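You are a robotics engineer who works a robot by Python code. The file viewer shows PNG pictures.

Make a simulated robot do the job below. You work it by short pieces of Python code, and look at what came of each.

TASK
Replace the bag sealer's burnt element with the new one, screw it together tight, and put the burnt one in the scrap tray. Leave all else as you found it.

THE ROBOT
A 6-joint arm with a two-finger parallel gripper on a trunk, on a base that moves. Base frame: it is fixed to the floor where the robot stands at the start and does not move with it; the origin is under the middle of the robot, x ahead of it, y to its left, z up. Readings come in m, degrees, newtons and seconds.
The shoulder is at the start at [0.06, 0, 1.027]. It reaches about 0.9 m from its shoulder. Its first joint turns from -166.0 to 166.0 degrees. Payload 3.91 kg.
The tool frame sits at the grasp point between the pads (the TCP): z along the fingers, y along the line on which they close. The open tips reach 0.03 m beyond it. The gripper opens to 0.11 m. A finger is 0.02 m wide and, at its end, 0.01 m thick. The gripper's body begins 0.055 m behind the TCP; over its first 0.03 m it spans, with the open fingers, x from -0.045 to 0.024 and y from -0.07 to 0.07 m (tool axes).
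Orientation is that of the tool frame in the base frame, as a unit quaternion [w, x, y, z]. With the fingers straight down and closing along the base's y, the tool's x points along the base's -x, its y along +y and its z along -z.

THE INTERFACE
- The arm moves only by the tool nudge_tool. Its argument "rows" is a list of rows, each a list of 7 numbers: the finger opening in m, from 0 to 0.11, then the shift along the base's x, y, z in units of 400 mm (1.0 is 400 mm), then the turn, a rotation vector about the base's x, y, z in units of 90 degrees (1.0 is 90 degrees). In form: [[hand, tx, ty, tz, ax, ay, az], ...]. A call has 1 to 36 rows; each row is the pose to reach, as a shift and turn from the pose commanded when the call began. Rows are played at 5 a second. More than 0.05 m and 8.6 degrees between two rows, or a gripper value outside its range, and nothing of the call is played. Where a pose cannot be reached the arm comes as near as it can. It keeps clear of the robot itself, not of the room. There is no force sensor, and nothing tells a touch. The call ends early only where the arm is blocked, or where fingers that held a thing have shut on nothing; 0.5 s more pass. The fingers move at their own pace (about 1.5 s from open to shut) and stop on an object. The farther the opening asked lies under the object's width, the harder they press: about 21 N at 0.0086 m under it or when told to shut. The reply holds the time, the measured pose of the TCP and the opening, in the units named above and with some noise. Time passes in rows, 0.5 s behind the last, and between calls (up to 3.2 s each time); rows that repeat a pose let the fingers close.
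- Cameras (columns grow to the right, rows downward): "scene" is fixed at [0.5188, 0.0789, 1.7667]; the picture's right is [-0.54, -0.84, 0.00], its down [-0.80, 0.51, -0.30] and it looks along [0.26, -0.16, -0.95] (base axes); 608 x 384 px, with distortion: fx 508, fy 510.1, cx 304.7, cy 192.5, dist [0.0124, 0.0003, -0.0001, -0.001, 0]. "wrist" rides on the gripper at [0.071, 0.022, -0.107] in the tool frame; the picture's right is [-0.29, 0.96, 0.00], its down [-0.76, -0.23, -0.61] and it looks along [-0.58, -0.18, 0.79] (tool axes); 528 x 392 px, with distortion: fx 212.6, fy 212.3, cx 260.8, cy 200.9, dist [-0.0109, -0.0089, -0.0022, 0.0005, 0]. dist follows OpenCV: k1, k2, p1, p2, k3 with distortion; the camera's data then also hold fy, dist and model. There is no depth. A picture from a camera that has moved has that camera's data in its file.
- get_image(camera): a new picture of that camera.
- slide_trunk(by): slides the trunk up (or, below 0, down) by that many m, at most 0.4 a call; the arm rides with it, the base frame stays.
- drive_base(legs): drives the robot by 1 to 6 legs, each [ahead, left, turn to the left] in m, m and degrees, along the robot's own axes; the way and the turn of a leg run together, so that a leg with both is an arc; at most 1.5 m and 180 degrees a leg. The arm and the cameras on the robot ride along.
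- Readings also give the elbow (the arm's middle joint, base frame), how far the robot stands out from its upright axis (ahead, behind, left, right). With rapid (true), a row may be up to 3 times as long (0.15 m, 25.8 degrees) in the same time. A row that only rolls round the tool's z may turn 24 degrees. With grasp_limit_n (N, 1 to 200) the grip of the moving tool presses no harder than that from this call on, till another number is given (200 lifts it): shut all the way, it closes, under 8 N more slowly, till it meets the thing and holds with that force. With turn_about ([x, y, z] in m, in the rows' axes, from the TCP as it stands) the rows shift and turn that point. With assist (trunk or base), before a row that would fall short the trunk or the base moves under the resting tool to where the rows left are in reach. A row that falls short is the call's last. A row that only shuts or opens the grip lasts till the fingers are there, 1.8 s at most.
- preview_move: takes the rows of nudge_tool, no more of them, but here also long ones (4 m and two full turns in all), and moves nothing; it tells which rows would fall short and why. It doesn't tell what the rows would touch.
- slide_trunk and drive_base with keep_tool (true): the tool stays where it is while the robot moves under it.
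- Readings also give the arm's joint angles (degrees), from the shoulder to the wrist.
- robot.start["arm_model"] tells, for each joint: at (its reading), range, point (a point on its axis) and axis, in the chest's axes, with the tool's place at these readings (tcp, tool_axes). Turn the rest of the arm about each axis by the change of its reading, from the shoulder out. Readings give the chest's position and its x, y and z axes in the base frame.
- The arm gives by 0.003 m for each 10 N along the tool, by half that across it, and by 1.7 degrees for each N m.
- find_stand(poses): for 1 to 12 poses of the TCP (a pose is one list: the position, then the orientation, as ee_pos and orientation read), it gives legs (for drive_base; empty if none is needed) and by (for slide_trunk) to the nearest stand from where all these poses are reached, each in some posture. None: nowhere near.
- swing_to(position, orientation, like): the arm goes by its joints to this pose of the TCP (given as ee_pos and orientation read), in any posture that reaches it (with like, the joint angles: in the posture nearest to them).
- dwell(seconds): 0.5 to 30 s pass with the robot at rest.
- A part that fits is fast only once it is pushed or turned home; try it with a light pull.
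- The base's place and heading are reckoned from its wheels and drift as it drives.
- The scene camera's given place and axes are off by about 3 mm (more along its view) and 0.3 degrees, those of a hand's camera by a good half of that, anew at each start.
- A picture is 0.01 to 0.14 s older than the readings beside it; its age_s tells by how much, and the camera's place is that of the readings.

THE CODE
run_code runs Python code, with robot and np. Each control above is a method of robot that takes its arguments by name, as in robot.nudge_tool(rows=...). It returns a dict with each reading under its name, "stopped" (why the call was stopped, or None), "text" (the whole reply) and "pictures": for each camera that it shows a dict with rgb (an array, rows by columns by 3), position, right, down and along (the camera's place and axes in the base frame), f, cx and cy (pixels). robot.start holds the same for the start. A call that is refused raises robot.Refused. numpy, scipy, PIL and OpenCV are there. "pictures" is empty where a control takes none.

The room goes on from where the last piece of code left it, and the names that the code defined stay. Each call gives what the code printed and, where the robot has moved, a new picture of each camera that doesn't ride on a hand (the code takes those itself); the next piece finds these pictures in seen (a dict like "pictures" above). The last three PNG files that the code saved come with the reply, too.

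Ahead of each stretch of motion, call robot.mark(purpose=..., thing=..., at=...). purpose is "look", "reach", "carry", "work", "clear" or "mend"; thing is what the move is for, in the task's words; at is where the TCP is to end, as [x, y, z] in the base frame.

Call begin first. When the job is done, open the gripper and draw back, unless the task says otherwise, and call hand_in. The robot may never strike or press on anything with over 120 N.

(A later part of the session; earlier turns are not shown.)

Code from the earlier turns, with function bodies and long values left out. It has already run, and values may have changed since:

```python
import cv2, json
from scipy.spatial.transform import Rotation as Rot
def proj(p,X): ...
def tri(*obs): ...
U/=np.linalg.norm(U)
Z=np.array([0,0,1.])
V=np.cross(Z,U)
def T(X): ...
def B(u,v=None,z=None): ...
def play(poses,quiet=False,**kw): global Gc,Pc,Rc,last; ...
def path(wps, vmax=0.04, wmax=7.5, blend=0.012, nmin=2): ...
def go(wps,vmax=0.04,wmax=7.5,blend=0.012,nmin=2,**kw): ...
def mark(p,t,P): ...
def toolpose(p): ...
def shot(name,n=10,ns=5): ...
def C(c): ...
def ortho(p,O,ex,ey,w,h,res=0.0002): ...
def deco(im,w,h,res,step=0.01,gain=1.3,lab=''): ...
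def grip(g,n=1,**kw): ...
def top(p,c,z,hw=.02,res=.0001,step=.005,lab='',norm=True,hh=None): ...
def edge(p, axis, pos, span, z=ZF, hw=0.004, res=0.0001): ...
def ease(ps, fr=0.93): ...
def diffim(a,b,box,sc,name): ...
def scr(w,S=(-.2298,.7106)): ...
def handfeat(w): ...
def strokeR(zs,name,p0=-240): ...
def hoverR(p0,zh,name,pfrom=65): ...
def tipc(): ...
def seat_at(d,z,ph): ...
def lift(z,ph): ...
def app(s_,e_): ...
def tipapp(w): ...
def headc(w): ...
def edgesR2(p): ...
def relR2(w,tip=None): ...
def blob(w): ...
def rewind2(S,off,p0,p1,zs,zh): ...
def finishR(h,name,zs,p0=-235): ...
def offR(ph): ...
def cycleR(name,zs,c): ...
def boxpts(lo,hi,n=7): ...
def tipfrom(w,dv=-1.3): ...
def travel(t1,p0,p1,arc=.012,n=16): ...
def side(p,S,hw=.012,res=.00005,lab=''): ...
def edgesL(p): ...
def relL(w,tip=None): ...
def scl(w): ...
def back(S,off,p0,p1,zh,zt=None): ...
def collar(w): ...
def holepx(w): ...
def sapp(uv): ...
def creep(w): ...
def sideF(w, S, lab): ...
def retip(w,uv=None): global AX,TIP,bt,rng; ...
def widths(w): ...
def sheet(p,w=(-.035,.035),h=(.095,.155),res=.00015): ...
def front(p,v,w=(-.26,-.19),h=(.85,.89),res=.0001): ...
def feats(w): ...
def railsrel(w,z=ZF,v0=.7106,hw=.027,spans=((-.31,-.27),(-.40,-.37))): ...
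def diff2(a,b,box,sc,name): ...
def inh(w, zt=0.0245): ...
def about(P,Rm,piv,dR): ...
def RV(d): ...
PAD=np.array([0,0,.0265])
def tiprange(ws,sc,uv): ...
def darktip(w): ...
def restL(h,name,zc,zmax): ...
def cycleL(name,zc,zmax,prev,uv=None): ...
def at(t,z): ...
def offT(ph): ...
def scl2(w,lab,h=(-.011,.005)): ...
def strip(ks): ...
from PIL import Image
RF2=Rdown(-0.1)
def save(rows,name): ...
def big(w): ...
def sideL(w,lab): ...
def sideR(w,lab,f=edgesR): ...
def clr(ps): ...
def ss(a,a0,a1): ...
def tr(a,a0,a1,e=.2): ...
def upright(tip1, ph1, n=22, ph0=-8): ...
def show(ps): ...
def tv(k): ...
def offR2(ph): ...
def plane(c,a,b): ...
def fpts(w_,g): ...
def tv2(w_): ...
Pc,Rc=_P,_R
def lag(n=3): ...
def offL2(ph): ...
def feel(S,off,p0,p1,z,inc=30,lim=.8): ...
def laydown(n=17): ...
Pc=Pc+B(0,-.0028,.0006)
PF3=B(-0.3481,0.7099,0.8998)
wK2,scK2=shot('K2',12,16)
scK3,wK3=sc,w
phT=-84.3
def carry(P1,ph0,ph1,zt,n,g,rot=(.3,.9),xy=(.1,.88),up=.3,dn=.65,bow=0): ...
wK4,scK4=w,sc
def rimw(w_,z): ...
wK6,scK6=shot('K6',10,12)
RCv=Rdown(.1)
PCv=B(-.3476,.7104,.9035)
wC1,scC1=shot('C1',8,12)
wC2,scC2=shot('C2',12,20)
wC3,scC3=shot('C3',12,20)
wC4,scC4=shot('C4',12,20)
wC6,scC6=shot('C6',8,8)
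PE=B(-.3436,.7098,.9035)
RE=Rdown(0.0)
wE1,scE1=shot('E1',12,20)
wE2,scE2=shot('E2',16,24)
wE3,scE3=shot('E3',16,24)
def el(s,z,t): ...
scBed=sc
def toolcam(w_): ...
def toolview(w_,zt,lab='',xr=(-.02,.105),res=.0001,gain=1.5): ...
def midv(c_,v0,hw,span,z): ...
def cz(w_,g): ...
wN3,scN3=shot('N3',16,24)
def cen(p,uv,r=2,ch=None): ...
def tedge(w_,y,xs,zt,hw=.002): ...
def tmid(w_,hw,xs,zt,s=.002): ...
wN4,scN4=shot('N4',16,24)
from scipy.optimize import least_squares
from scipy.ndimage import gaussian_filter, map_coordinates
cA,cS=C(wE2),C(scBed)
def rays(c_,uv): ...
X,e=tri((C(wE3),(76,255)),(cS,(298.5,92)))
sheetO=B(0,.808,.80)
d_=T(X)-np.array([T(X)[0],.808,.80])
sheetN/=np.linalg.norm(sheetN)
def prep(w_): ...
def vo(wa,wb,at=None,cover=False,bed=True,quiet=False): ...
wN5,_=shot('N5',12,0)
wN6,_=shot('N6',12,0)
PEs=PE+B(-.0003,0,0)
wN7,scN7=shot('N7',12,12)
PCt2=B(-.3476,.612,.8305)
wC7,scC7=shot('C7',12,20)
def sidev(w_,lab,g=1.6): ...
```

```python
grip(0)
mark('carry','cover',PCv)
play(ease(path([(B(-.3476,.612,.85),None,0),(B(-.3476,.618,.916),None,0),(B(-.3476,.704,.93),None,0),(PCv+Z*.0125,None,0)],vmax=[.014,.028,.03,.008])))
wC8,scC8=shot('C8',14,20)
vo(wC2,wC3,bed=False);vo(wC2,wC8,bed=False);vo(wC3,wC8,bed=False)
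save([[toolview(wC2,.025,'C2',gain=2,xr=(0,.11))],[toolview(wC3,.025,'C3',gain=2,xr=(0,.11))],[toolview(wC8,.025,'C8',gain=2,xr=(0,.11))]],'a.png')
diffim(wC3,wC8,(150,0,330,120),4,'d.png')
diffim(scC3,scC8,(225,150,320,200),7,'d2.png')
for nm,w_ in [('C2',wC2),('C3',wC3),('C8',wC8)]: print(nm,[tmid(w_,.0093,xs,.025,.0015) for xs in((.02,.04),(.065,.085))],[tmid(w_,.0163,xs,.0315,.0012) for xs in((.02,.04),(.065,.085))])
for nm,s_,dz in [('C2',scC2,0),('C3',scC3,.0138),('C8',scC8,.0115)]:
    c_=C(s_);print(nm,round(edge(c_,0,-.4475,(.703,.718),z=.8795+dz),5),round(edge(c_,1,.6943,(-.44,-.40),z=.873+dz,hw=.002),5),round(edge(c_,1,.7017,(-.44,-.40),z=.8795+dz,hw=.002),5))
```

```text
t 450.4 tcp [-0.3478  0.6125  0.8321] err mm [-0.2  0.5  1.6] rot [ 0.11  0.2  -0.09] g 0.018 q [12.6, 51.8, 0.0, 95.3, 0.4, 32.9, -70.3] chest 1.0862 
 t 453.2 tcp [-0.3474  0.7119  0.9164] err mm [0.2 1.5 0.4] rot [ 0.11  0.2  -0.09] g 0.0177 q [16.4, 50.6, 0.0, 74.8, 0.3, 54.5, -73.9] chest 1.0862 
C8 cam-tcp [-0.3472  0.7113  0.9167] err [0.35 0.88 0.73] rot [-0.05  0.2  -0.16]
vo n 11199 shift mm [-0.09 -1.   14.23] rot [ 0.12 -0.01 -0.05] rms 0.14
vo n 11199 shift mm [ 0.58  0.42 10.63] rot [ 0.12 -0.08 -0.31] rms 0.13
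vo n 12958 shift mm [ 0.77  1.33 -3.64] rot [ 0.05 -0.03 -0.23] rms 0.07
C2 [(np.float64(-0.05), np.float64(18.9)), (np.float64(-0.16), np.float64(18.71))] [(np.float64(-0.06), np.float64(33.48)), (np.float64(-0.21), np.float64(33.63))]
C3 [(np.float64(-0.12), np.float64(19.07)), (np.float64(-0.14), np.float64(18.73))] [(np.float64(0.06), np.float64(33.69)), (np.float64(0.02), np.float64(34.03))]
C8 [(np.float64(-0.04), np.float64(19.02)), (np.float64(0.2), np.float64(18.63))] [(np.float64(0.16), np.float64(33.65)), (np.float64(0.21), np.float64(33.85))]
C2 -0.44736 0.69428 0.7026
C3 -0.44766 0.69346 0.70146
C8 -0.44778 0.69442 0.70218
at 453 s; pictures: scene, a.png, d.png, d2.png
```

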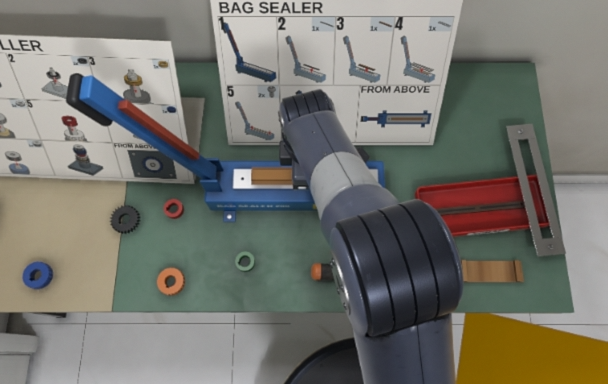

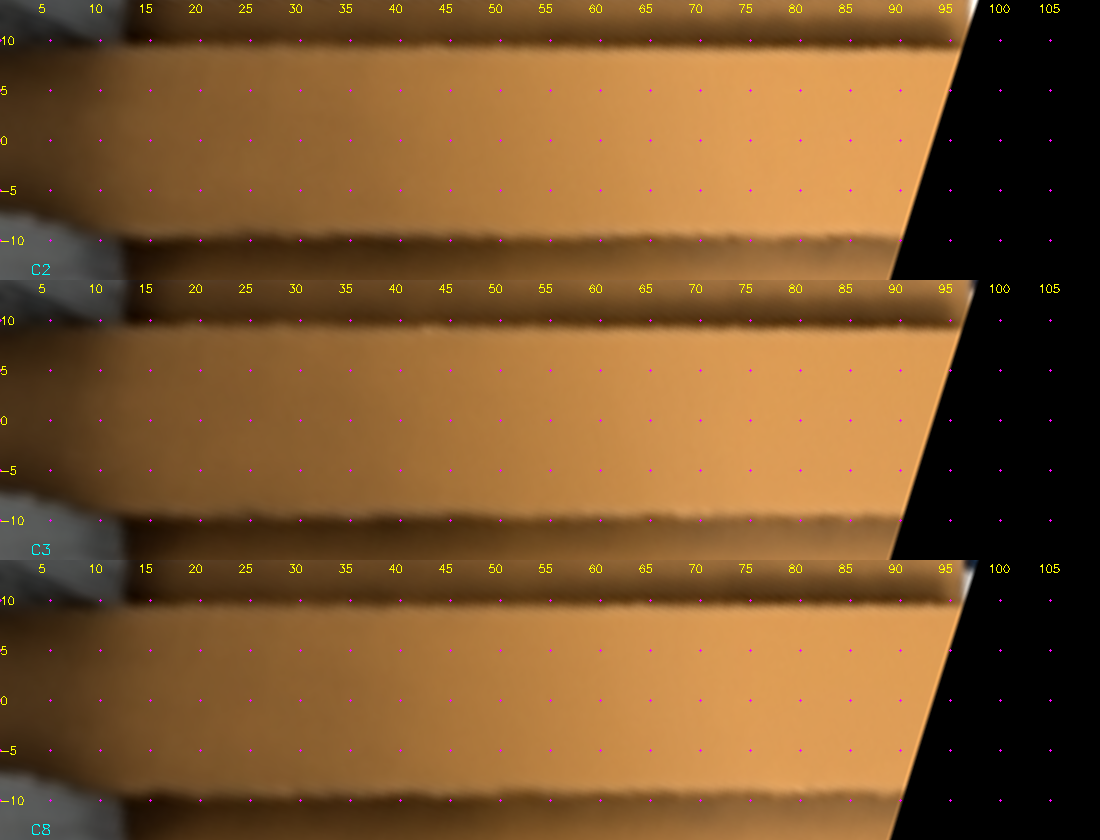

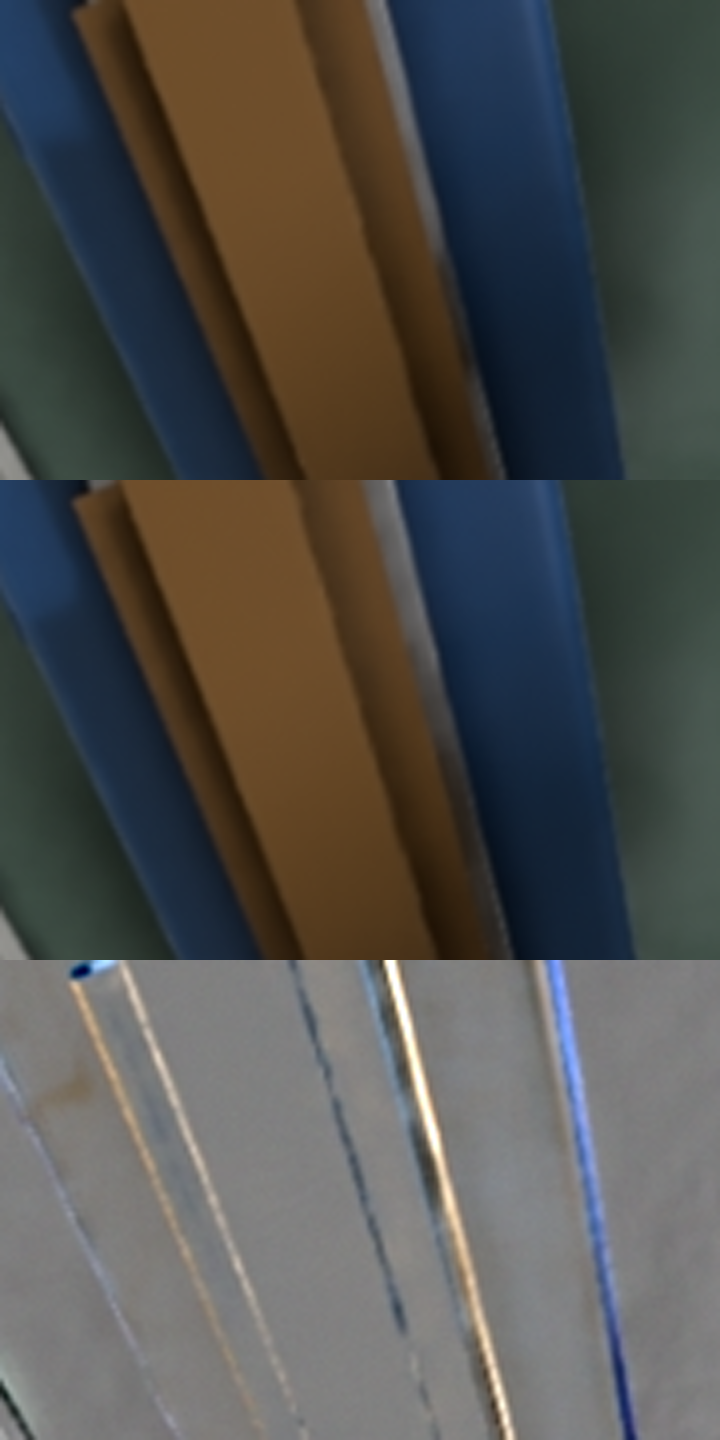

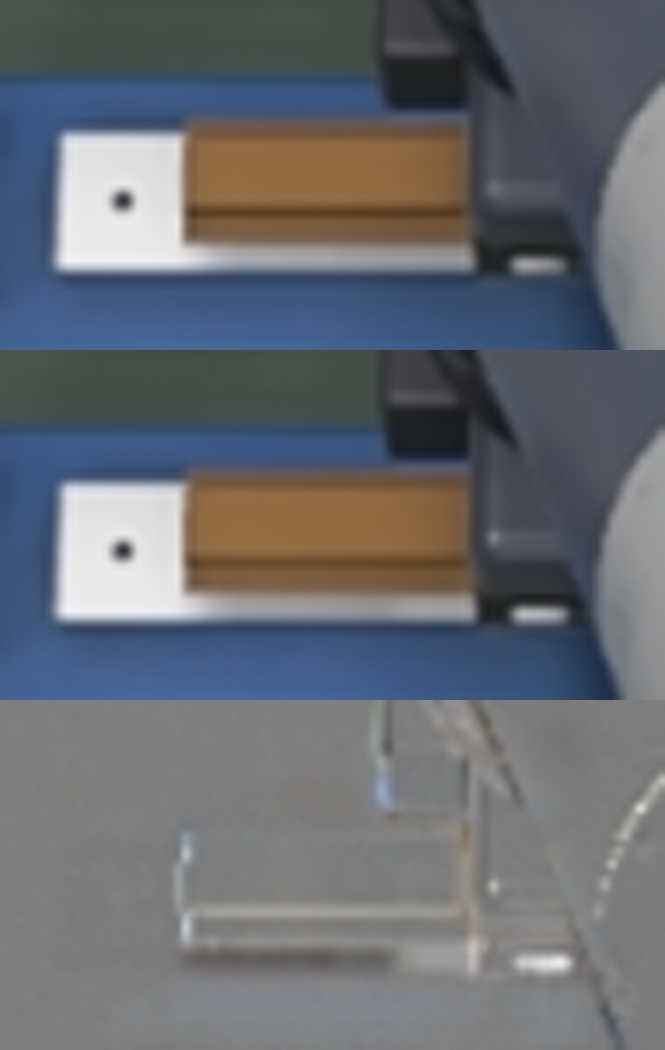

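```python
PCs=PCv+B(.0002,-.0010,0)
mark('work','cover',PCs)
play([(PCs+Z*z,RCv,0) for z in (.011,.0085,.006,.0035,.001,-.001,-.0025)])
wC9,scC9=shot('C9',14,20)
vo(wC2,wC9,bed=False)
for nm,w_ in [('C2',wC2),('C9',wC9)]: print(nm,[tmid(w_,.0093,xs,.025,.0015) for xs in((.02,.04),(.065,.085))],[tmid(w_,.0163,xs,.0315,.0012) for xs in((.02,.04),(.065,.085))],[tmid(w_,.0195,xs,.0327,.0012) for xs in((.02,.04),(.065,.085))])
for nm,s_,dz in [('C2',scC2,0),('C9',scC9,0)]:
    c_=C(s_);print(nm,round(edge(c_,0,-.4475,(.703,.718),z=.8795+dz),5),round(edge(c_,1,.6943,(-.44,-.40),z=.873+dz,hw=.002),5),round(edge(c_,1,.7017,(-.44,-.40),z=.8795+dz,hw=.002),5))
diffim(wC2,wC9,(150,0,330,120),3,'d.png')
diffim(scC2,scC9,(225,150,320,200),7,'d2.png')
```

```text
t 454.7 tcp [-0.348   0.7093  0.9058] err mm [-0.6 -0.1  4.8] rot [ 0.11  0.2  -0.09] g 0.0177 q [16.3, 51.5, 0.0, 75.4, 0.3, 53.0, -73.8] chest 1.0864 
C9 cam-tcp [-0.3475  0.709   0.9049] err [-0.11 -0.43  3.87] rot [ 0.06  0.27 -0.2 ]
vo n 11199 shift mm [ 0.33 -1.94  0.32] rot [ 0.12 -0.03 -0.25] rms 0.08
C2 [(np.float64(-0.05), np.float64(18.9)), (np.float64(-0.16), np.float64(18.71))] [(np.float64(-0.06), np.float64(33.48)), (np.float64(-0.21), np.float64(33.63))] [(np.float64(-0.67), np.float64(38.62)), (np.float64(-0.74), np.float64(38.57))]
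C9 [(np.float64(-0.02), np.float64(18.99)), (np.float64(0.18), np.float64(18.66))] [(np.float64(0.18), np.float64(33.51)), (np.float64(0.23), np.float64(33.62))] [(np.float64(0.75), np.float64(38.67)), (np.float64(0.77), np.float64(38.63))]
C2 -0.44736 0.69428 0.7026
C9 -0.44779 0.69302 0.70024
at 455 s; pictures: scene, d.png, d2.png
```

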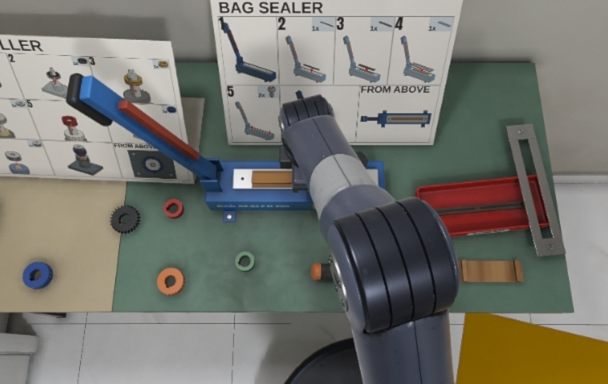

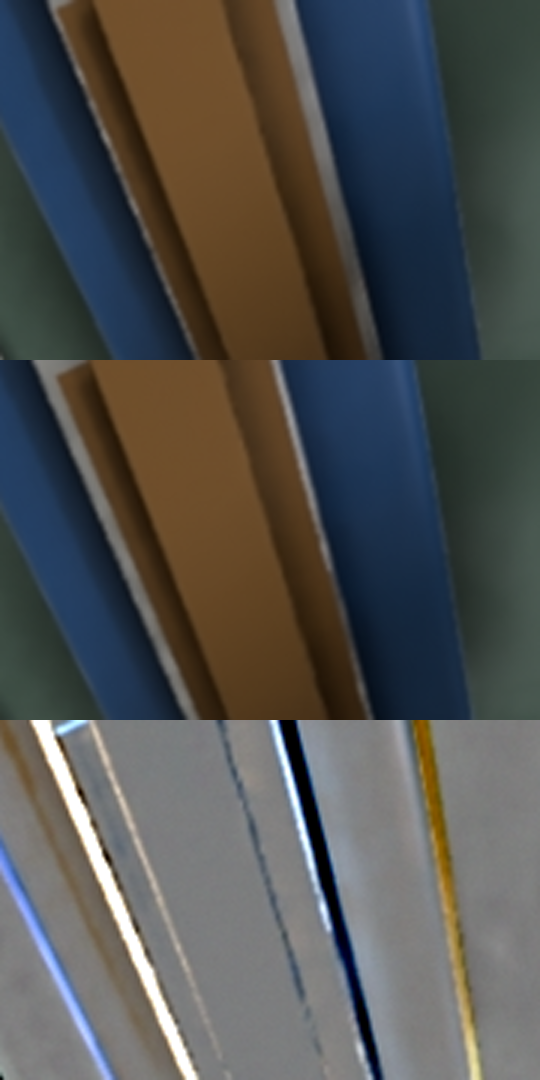

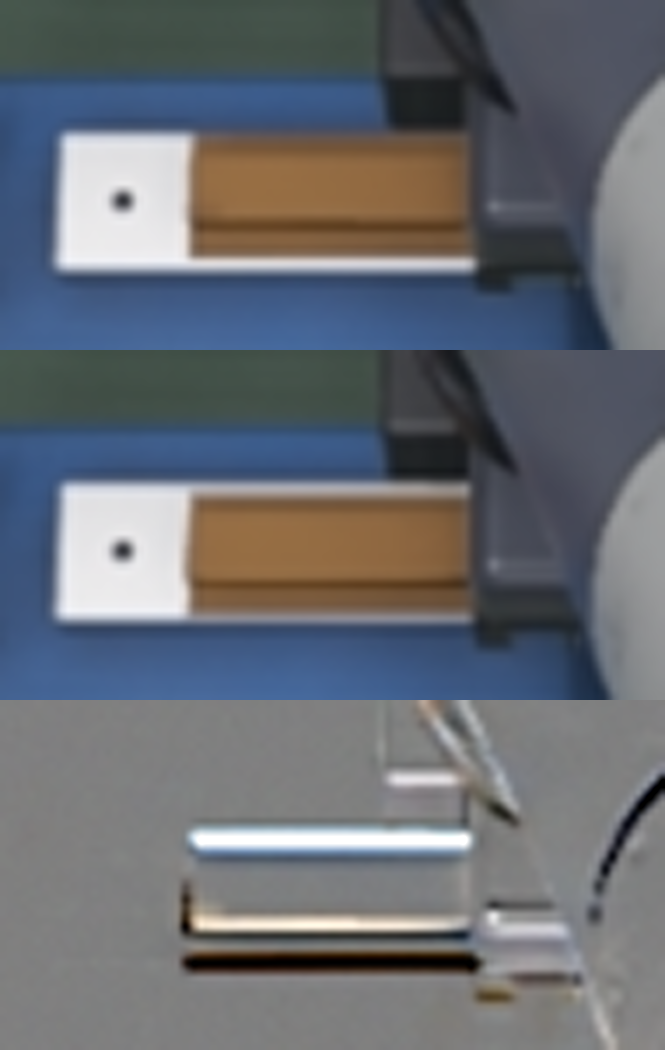

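```python
PCs=PCv+B(.0004,-.0003,.0002)
play([(PCs,RCv,0)])
wC10,scC10=shot('C10',14,12)
vo(wC2,wC10,bed=False)
for nm,w_ in [('C10',wC10)]: print(nm,[tmid(w_,.0093,xs,.025,.0015) for xs in((.02,.04),(.065,.085))],[tmid(w_,.0163,xs,.0315,.0012) for xs in((.02,.04),(.065,.085))],[tmid(w_,.0195,xs,.0327,.0012) for xs in((.02,.04),(.065,.085))])
```

```text
t 455.1 tcp [-0.3478  0.7095  0.9058] err mm [-0.6 -0.6  2.1] rot [ 0.11  0.2  -0.09] g 0.0177 q [16.4, 51.5, 0.0, 75.3, 0.3, 53.1, -73.9] chest 1.0862 
C10 cam-tcp [-0.3474  0.7093  0.9049] err [-0.17 -0.81  1.16] rot [-0.01  0.29 -0.19]
vo n 11199 shift mm [ 0.36 -1.85  0.32] rot [ 0.05 -0.01 -0.24] rms 0.08
C10 [(np.float64(-0.03), np.float64(19.0)), (np.float64(0.16), np.float64(18.69))] [(np.float64(0.2), np.float64(33.47)), (np.float64(0.21), np.float64(33.66))] [(np.float64(0.73), np.float64(38.64)), (np.float64(0.74), np.float64(38.58))]
at 455 s; pictures: scene
```

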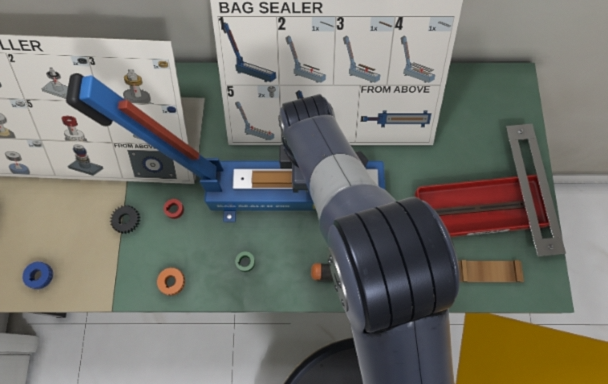

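```python
PCs=PCv+B(.0004,.0004,.0014)
play([(PCs,RCv,0)])
wC10,scC10=shot('C10',14,12)
vo(wC2,wC10,bed=False)
for nm,w_ in [('C10',wC10)]: print(nm,[tmid(w_,.0093,xs,.025,.0015) for xs in((.02,.04),(.065,.085))],[tmid(w_,.0163,xs,.0315,.0012) for xs in((.02,.04),(.065,.085))],[tmid(w_,.0195,xs,.0327,.0012) for xs in((.02,.04),(.065,.085))])
print('window',[tmid(wK4,.0102,xs,.0245,.0015) for xs in((.02,.04),(.075,.085))])
```

```text
t 455.6 tcp [-0.3467  0.7115  0.9064] err mm [0.5 0.7 1.5] rot [ 0.01  0.26 -0.09] g 0.0177 q [16.5, 51.6, 0.0, 75.0, 0.4, 53.2, -74.1] chest 1.0862 
C10 cam-tcp [-0.3462  0.7109  0.9055] err [0.97 0.07 0.61] rot [-0.07  0.27 -0.11]
vo n 11199 shift mm [ 0.86 -0.42  0.35] rot [ 0.05  0.01 -0.23] rms 0.06
C10 [(np.float64(-0.03), np.float64(19.0)), (np.float64(0.15), np.float64(18.69))] [(np.float64(0.1), np.float64(33.5)), (np.float64(0.14), np.float64(33.72))] [(np.float64(-0.32), np.float64(38.27)), (np.float64(-0.31), np.float64(38.1))]
window [(np.float64(0.14), np.float64(20.11)), (np.float64(0.19), np.float64(20.43))]
at 456 s; pictures: scene
```

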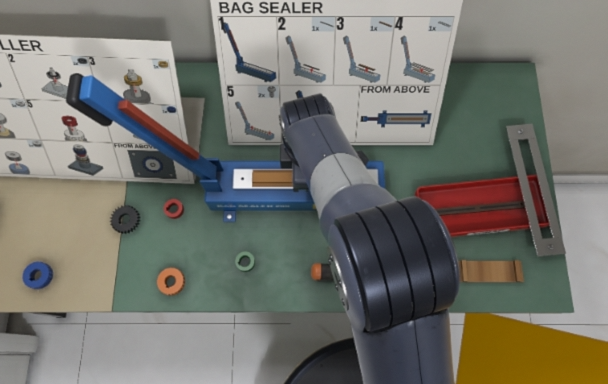

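```python
mark('clear','cover',Pc+Z*.03)
grip(.028,quiet=True)
PT3=B(.0956,.707,.8540)
mark('reach','clamp frame',PT3)
ps=carry(PT3,.1,phT,.935,20,.064,rot=(.15,.78),xy=(.08,.78),up=.25,dn=.55)
ps=[(P,Rm,.028 if i<2 else g) for i,(P,Rm,g) in enumerate(ps)]
play(ps)
wK7,scK7=shot('K7',12,24);print(inh(wK7),inh(wK6))
diffim(wK6,wK7,(120,0,380,240),2,'d.png')
c_=C(scK7)
print('ridge',[round(edge(c_,1,v,s,z=.8795,hw=.003),4) for v in(.7016,.7205) for s in((-.44,-.40),(-.37,-.33),(-.29,-.255))])
print('flange',[round(edge(c_,1,v,s,z=.873,hw=.002),4) for v in(.6946,.7266) for s in((-.44,-.40),(-.37,-.33),(-.29,-.255))])
print('ends',[round(edge(c_,0,u,(.696,.700),z=.873),4) for u in(-.447,-.248)],[round(edge(c_,0,u,(.705,.716),z=.8795),4) for u in(-.447,-.248)])
diffim(scK6,scK7,(225,110,580,270),3,'d2.png')
```

```text
Traceback (most recent call last):
  File "code141", line 7, in <module>
    play(ps)
    ~~~~^^^^
  File "code7", line 23, in play
    r=robot.nudge_tool(rows=unwrap(rows_of(ch)),**kw);last=r
Refused: row 7 steps farther than a row can; nothing moved
at 456 s; pictures: scene
```

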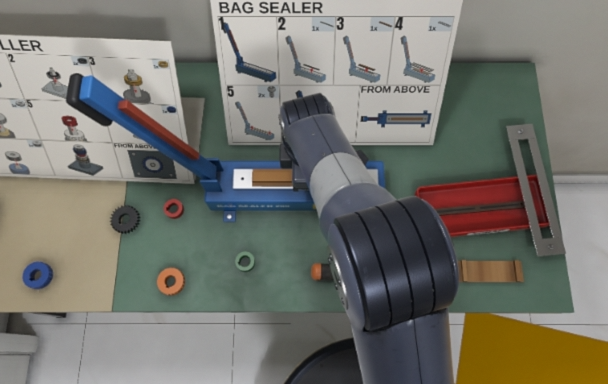

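```python
ps=carry(PT3,.1,phT,.935,23,.064,rot=(.12,.76),xy=(.08,.76),up=.25,dn=.55)
ps=[(P,Rm,.028 if i<2 else g) for i,(P,Rm,g) in enumerate(ps)]
play(ps)
wK7,scK7=shot('K7',12,24);print(inh(wK7),inh(wK6))
diffim(wK6,wK7,(120,0,380,240),2,'d.png')
c_=C(scK7)
print('ridge',[round(edge(c_,1,v,s,z=.8795,hw=.003),4) for v in(.7016,.7205) for s in((-.44,-.40),(-.37,-.33),(-.29,-.255))])
print('flange',[round(edge(c_,1,v,s,z=.873,hw=.002),4) for v in(.6946,.7266) for s in((-.44,-.40),(-.37,-.33),(-.29,-.255))])
print('ends',[round(edge(c_,0,u,(.696,.700),z=.873),4) for u in(-.447,-.248)],[round(edge(c_,0,u,(.705,.716),z=.8795),4) for u in(-.447,-.248)])
diffim(scK6,scK7,(225,110,580,270),3,'d2.png')
```

```text
t 461.9 tcp [0.0969 0.7073 0.8553] err mm [1.3 0.3 1.3] rot [-0.15  0.07 -0.04] g 0.0641 q [63.6, 64.1, 0.0, 59.8, -0.1, 56.1, -36.6] chest 1.0871 
K7 cam-tcp [0.0972 0.7066 0.8551] err [ 1.57 -0.44  1.11] rot [-0.06  0.03 -0.05]
[[-26.4, 28.03, 54.43], [-26.51, 28.05, 54.55], [-26.58, 27.95, 54.53]] [[-27.36, 26.61, 53.97], [-27.45, 26.34, 53.8], [-27.68, 26.33, 54.0]]
ridge [np.float64(0.7034), np.float64(0.7034), np.float64(0.7031), np.float64(0.7214), np.float64(0.7215), np.float64(0.721)]
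flange [np.float64(0.6946), np.float64(0.6946), np.float64(0.6946), np.float64(0.7281), np.float64(0.7279), np.float64(0.7278)]
ends [np.float64(-0.4474), np.float64(-0.2481)] [np.float64(-0.4473), np.float64(-0.2477)]
at 462 s; pictures: scene, d.png, d2.png
```

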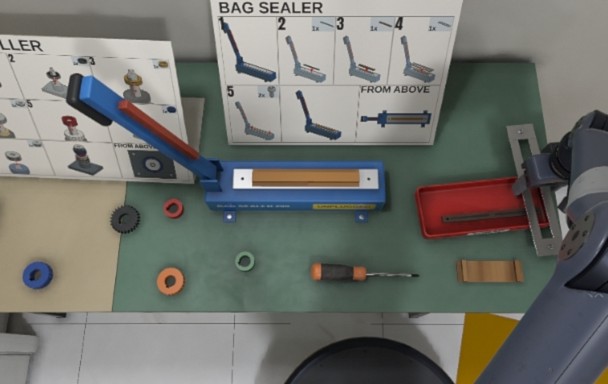

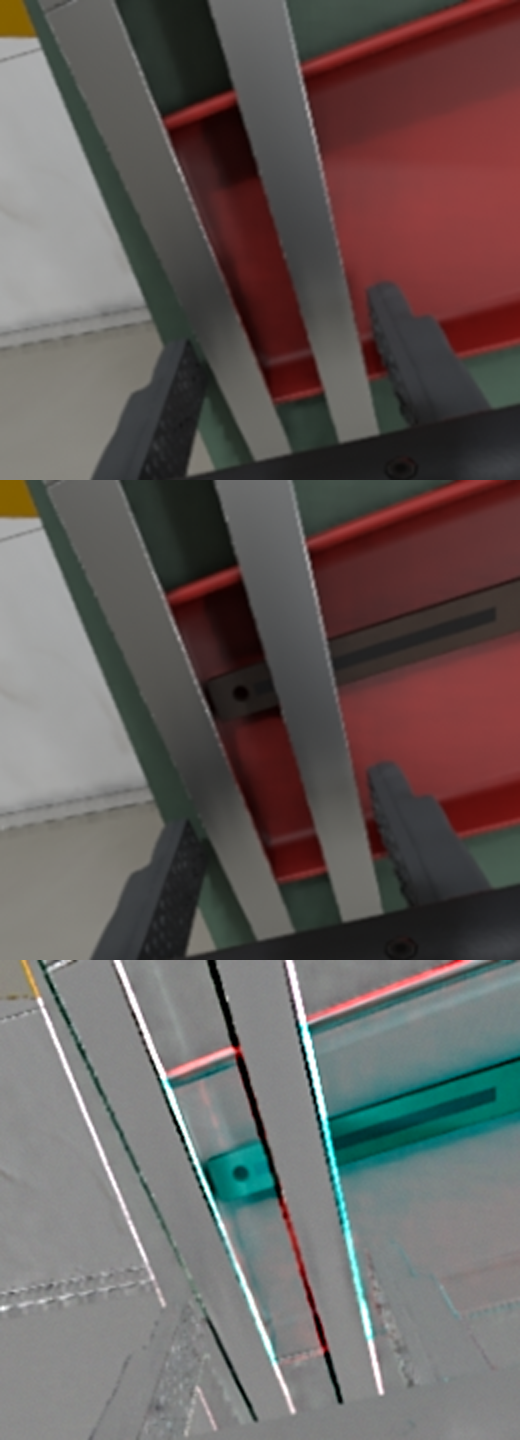

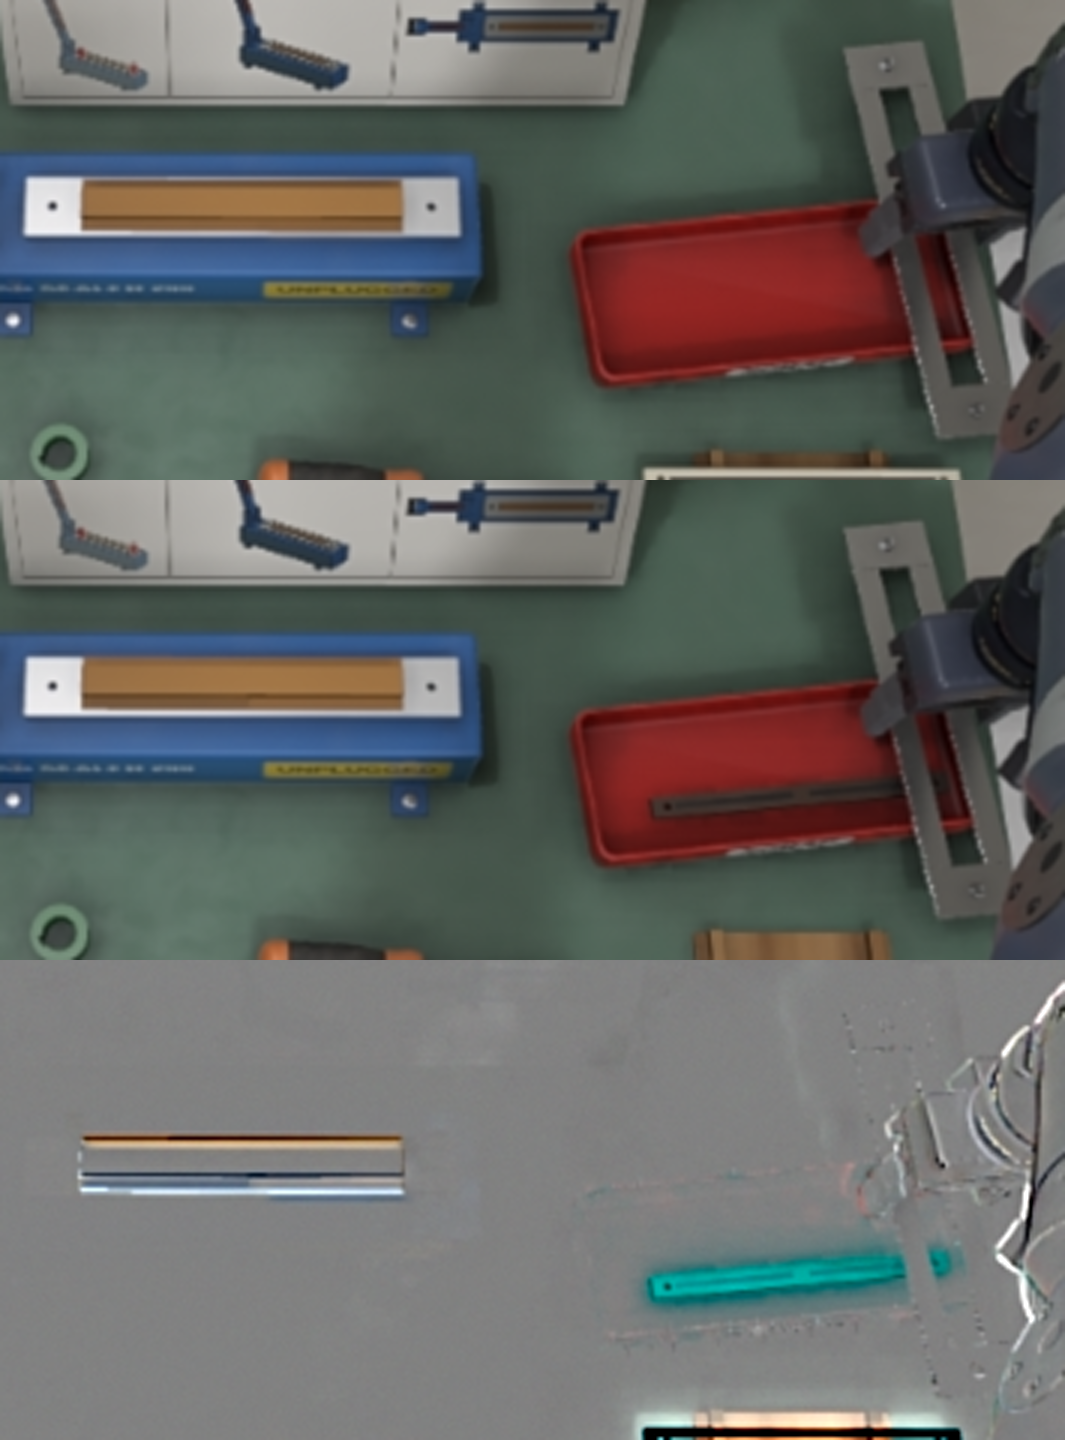

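```python
play([(Pc+Rc[:,1]*.0008,Rc,.06)],quiet=True)
grip(0)
wK8,scK8=shot('K8',10,12);print(inh(wK8))
Pn=B(-.3478,.7104+.0093+.027+.010+.008,.9075)
ps=carry(Pn,phT,0,.94,26,0.,rot=(.12,.62),xy=(.14,.88),up=.38,dn=.74,bow=-.045)
mx=0
for P,Rm,g in ps:
    cn=np.array([T(P+Rm@np.array([x,y,.034])) for x in(-.134,.134) for y in(-.027,.027)]);i=cn[:,1].argmax();print(T(P),'back corner',cn[i].round(3),'minu',cn[:,0].min().round(3))
```

```text
t 463.7 tcp [0.0963 0.7081 0.8536] err mm [ 1.5  1.2 -0.4] rot [-0.18  0.18 -0.04] g 0.0538 q [63.5, 64.1, 0.0, 59.9, 0.0, 56.1, -36.5] chest 1.0871 
K8 cam-tcp [0.0948 0.7073 0.8544] err [0.04 0.35 0.4 ] rot [-0.14  0.09 -0.15]
[[-27.67, 26.95, 54.62], [-27.72, 27.03, 54.75], [-27.88, 26.9, 54.78]]
[0.0948 0.7069 0.8565] back corner [0.108 0.843 0.822] minu 0.055
[0.0948 0.7069 0.8631] back corner [0.108 0.843 0.829] minu 0.055
[0.0948 0.7069 0.873 ] back corner [0.108 0.843 0.839] minu 0.055
[0.0945 0.7069 0.8849] back corner [0.106 0.843 0.851] minu 0.052
[0.0899 0.706  0.8978] back corner [0.092 0.843 0.864] minu 0.039
[0.0802 0.7042 0.9106] back corner [0.067 0.84  0.877] minu 0.016
[0.0651 0.7014 0.9223] back corner [0.033 0.834 0.888] minu -0.016
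[0.0449 0.6978 0.9318] back corner [-0.007  0.824  0.898] minu -0.052
[0.0193 0.6938 0.9381] back corner [-0.051  0.811  0.904] minu -0.091
[-0.0115  0.69    0.94  ] back corner [-0.099  0.795  0.906] minu -0.133
[-0.0465  0.6874  0.94  ] back corner [-0.149  0.778  0.906] minu -0.176
[-0.0819  0.6872  0.94  ] back corner [-0.197  0.762  0.906] minu -0.216
[-0.1173  0.6897  0.94  ] back corner [-0.242  0.746  0.906] minu -0.254
[-0.1527  0.695   0.94  ] back corner [-0.283  0.736  0.906] minu -0.289
[-0.1881  0.7031  0.94  ] back corner [-0.321  0.734  0.906] minu -0.323
[-0.2235  0.7137  0.94  ] back corner [-0.357  0.741  0.906] minu -0.357
[-0.2569  0.7258  0.94  ] back corner [-0.391  0.753  0.906] minu -0.391
[-0.2852  0.7372  0.94  ] back corner [-0.151  0.764  0.906] minu -0.419
[-0.3082  0.7471  0.94  ] back corner [-0.442  0.774  0.906] minu -0.442
[-0.326   0.7549  0.9389] back corner [-0.192  0.782  0.905] minu -0.46
[-0.3385  0.7605  0.9345] back corner [-0.473  0.788  0.901] minu -0.473
[-0.3458  0.7638  0.9282] back corner [-0.48   0.791  0.894] minu -0.48
[-0.3478  0.7647  0.921 ] back corner [-0.482  0.792  0.887] minu -0.482
[-0.3478  0.7647  0.9144] back corner [-0.482  0.792  0.88 ] minu -0.482
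[-0.3478  0.7647  0.9094] back corner [-0.482  0.792  0.875] minu -0.482
[-0.3478  0.7647  0.9075] back corner [-0.482  0.792  0.874] minu -0.482
at 464 s; pictures: scene
```

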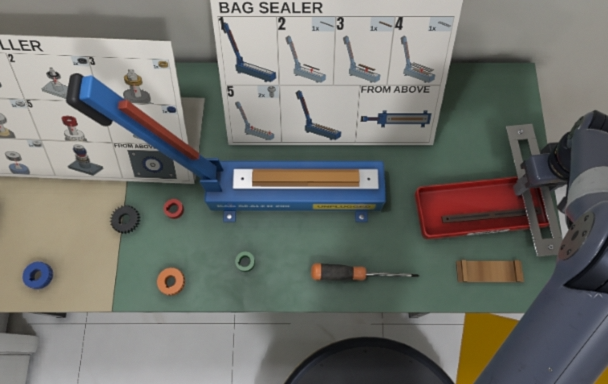

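```python
Pn[2]=.9062
ps=carry(Pn,phT,0,.94,26,0.,rot=(.12,.65),xy=(.14,.88),up=.38,dn=.74,bow=-.045)
mark('carry','clamp frame',Pn)
play(ps)
wK9,scK9=shot('K9',12,12);print(inh(wK9))
def covoff(w_):
    c_=C(w_);out=[]
    for sp in((-.41,-.385),(-.325,-.30),(-.295,-.275)):
        b0,b1=edge(c_,1,.6911,sp,.8727,.0018),edge(c_,1,.7297,sp,.8727,.0018)
        out.append([b0,b1,edge(c_,1,.6950,sp,.8735,.0018),edge(c_,1,.7025,sp,.8795,.002),edge(c_,1,.721,sp,.8795,.002)])
    print(np.round(out,4))
covoff(wK9)
Image.fromarray(big(wK9)).resize((1056,784),Image.LANCZOS).save('w.png')
save([[top(C(wK9),(-.345,.7104),0.873,hw=.08,res=.00013,step=.005,hh=.03,norm=True)]],'a.png')
```

```text
t 470.0 tcp [-0.3474  0.7663  0.9061] err mm [ 0.4  1.6 -0.1] rot [ 0.16  0.05 -0.24] g 0.0538 q [17.7, 58.0, 0.0, 61.6, -0.1, 60.1, -74.8] chest 1.0866 
K9 cam-tcp [-0.3481  0.7656  0.9064] err [-0.27  0.88  0.25] rot [ 0.22 -0.03 -0.3 ]
[[-27.46, 26.95, 54.41], [-30.05, 26.99, 57.05], [-27.71, 26.7, 54.41]]
[[0.6922 0.7311 0.6953 0.7031 0.7217]
 [0.6923 0.7307 0.6952 0.703  0.7217]
 [0.6922 0.73   0.6951 0.7027 0.7213]]
at 470 s; pictures: scene, w.png, a.png
```

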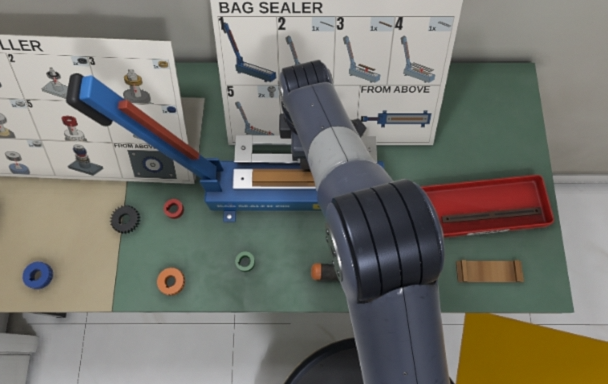

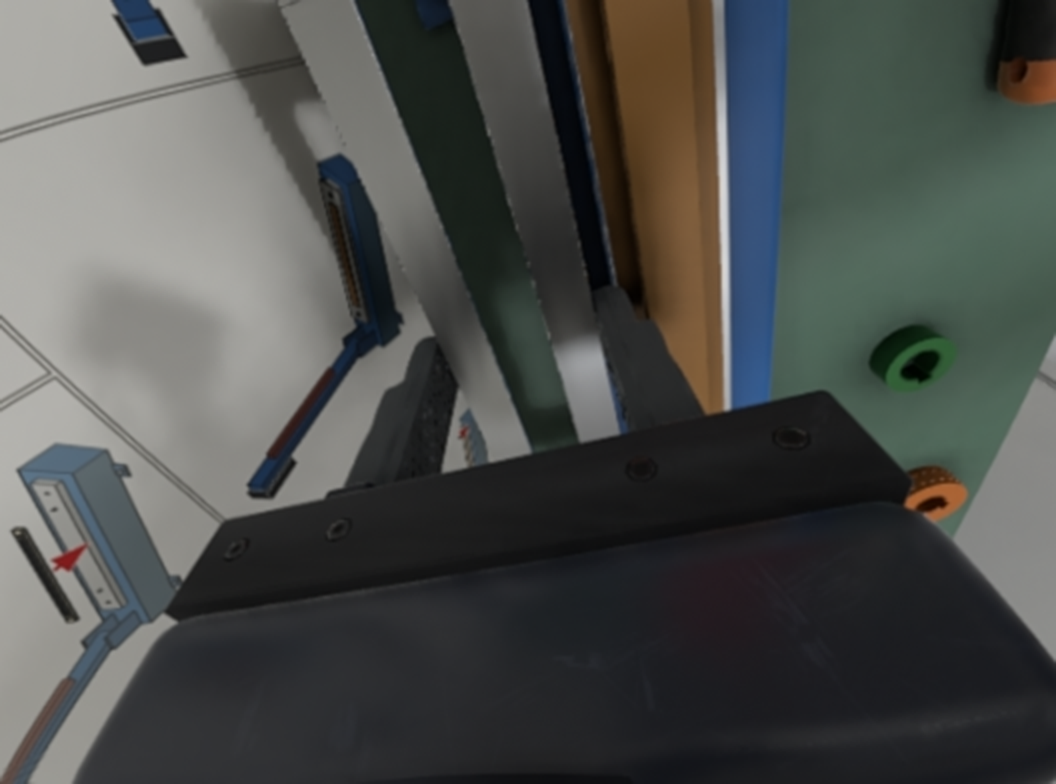

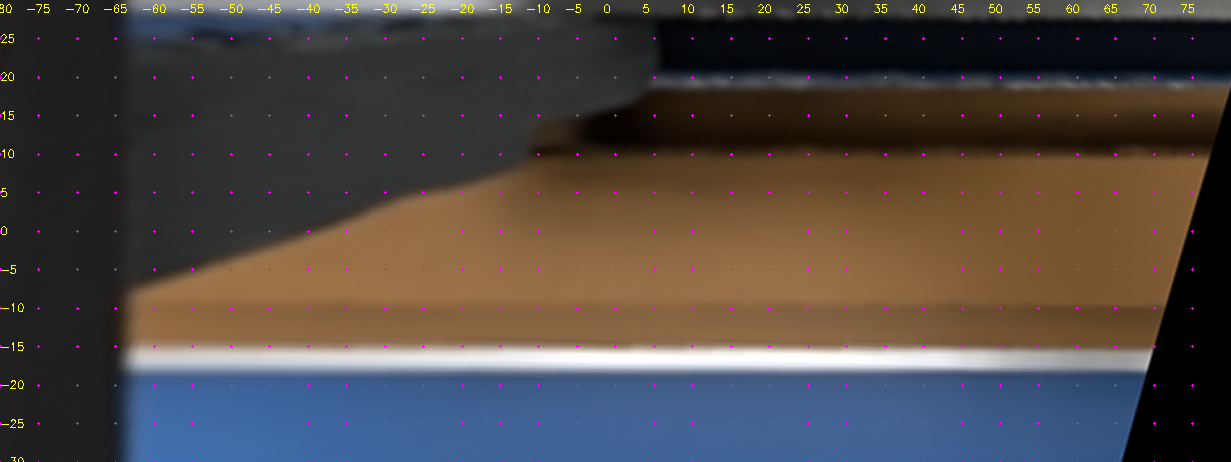

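```python
def margin(w_):
    c_=C(w_);out=[]
    for sp in((-.405,-.38),(-.345,-.32),(-.30,-.28)):
        im=ortho(c_,Z*.873,V,U,(.688,.6985),sp,.00005).mean(0)
        r_=im[:,0];b_=im[:,2];pk=np.argmax(r_+b_)
        i0=np.interp((r_[:20].mean()+r_[pk])/2,r_[pk-50:pk],np.arange(pk-50,pk)) if pk>=50 else np.nan
        i1=np.interp(-(b_[-20:].mean()+b_[pk])/2,-b_[pk:pk+50],np.arange(pk,pk+50))
        out.append(round((i1-i0)*.05,2))
    P_,R_=toolpose(w_);gap=T(P_+R_@PAD)[1]-.037-edge(c_,1,.7205,(-.33,-.30),.8795,.003)
    print('front margin mm',out,'finger gap',round(gap*1000,2));return np.array(out),gap
margin(wK9)
mark('mend','cover',Pn-V*.008)
go([(Pn-V*.0062,None,0)],vmax=.003)
w,_=shot('K10',10,0);m,gap=margin(w)
```

```text
front margin mm [np.float64(2.8), np.float64(2.66), np.float64(2.68)] finger gap 7.03
 t 471.0 tcp [-0.3477  0.7594  0.906 ] err mm [ 0.1  0.9 -0.2] rot [ 0.26 -0.01 -0.24] g 0.0538 q [17.6, 57.3, 0.0, 63.3, -0.1, 59.1, -74.6] chest 1.0866 
K10 cam-tcp [-0.3483  0.76    0.9066] err [-0.47  1.46  0.37] rot [ 0.32 -0.04 -0.31]
front margin mm [np.float64(2.85), np.float64(2.72), np.float64(2.75)] finger gap 1.28
at 471 s; pictures: scene
```

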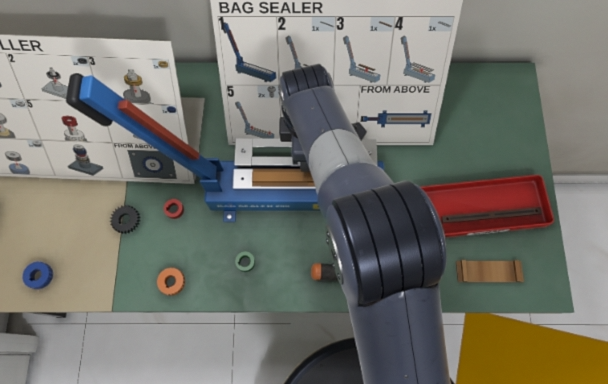

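```python
for st in (.0019,.0007,.0007,.0007,.0007):
    play([(Pc-V*st,Rc,0)],quiet=True)
    w,_=shot('K10',10,0);m,gap=margin(w)
    if np.nanmean(m)<2.35: break
save([[top(C(w),(-.345,.7104),0.873,hw=.08,res=.00013,step=.005,hh=.03,norm=True)]],'a.png')
```

```text
K10 cam-tcp [-0.3472  0.7574  0.9066] err [0.55 0.79 0.37] rot [ 0.3  -0.04 -0.32]
front margin mm [np.float64(2.46), np.float64(2.1), np.float64(2.01)] finger gap -0.26
at 472 s; pictures: scene, a.png
```

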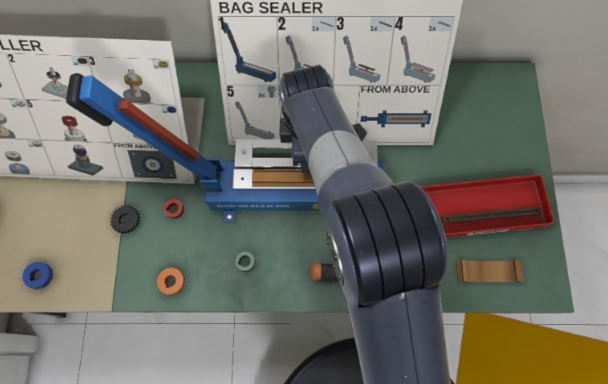

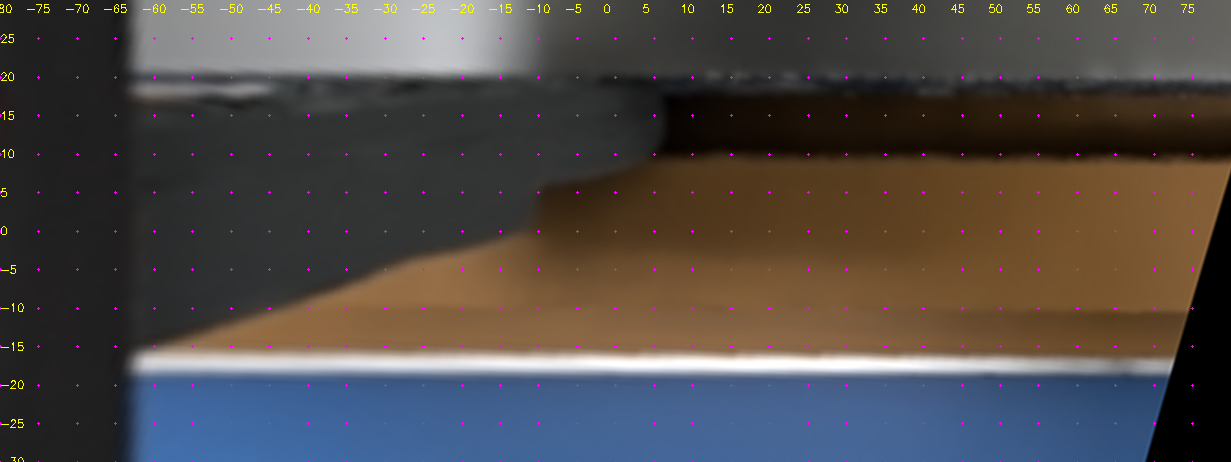

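```python
Ph=PF3+Z*.0105
mark('carry','clamp frame',PF3)
play(ease(path([(Pc+B(0,.002,.014),None,0),(B(-.3481,.715,.925),RF2,0),(Ph,RF2,0)],vmax=[.008,.016,.006])))
wK11,scK11=shot('K11',16,24);print(inh(wK11),inh(wK3))
vo(wK2,wK3,bed=False);vo(wK3,wK11,bed=False);vo(wK2,wK11,bed=False);vo(wE2,wK2,bed=False);vo(wE3,wK11,bed=False);vo(wE3,wK3,bed=False)
def toolview2(w_,zt,lab='',xr=(-.05,.11),res=.00015,gain=1.6):
    h_=(-.03,.03);return deco(ortho(toolcam(w_),np.array([0,0,zt]),np.array([1.,0,0]),np.array([0,-1.,0]),xr,h_,res),xr,h_,res,.01,gain,lab)
save([[toolview2(wK3,.0237,'K3')],[toolview2(wK11,.0237,'now')]],'a.png')
diffim(scK3,scK11,(225,150,390,200),7,'d2.png')
```

```text
t 473.8 tcp [-0.3485  0.7103  0.9121] err mm [-0.4  0.4  1.8] rot [ 0.16  0.05 -0.14] g 0.0538 q [16.1, 50.9, 0.0, 75.2, -0.1, 53.6, -73.2] chest 1.0866 
K11 cam-tcp [-0.3489  0.7108  0.9125] err [-0.81  0.88  2.16] rot [ 0.3   0.04 -0.28]
[[-27.69, 26.92, 54.61], [-27.73, 26.96, 54.69], [-27.82, 26.65, 54.47]] [[-27.45, 26.93, 54.38], [-27.46, 26.99, 54.45], [-27.46, 26.59, 54.05]]
vo n 11147 shift mm [-0.06 -0.31 11.23] rot [ 0.05 -0.05 -0.04] rms 0.38
vo n 11923 shift mm [ 0.05  0.31 -0.32] rot [ 0.21 -0.18 -0.21] rms 0.09
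vo n 11147 shift mm [-0.02  0.01 10.93] rot [ 0.24 -0.24 -0.25] rms 0.39
vo n 10846 shift mm [-4.36  0.14 -3.73] rot [ 0.23  0.11 -0.17] rms 0.16
vo n 12141 shift mm [-4.26  0.48 -1.33] rot [ 0.32 -0.18 -0.41] rms 0.3
vo n 12141 shift mm [-4.41  0.08 -1.08] rot [ 0.18 -0.01 -0.25] rms 0.3
at 474 s; pictures: scene, a.png, d2.png
```

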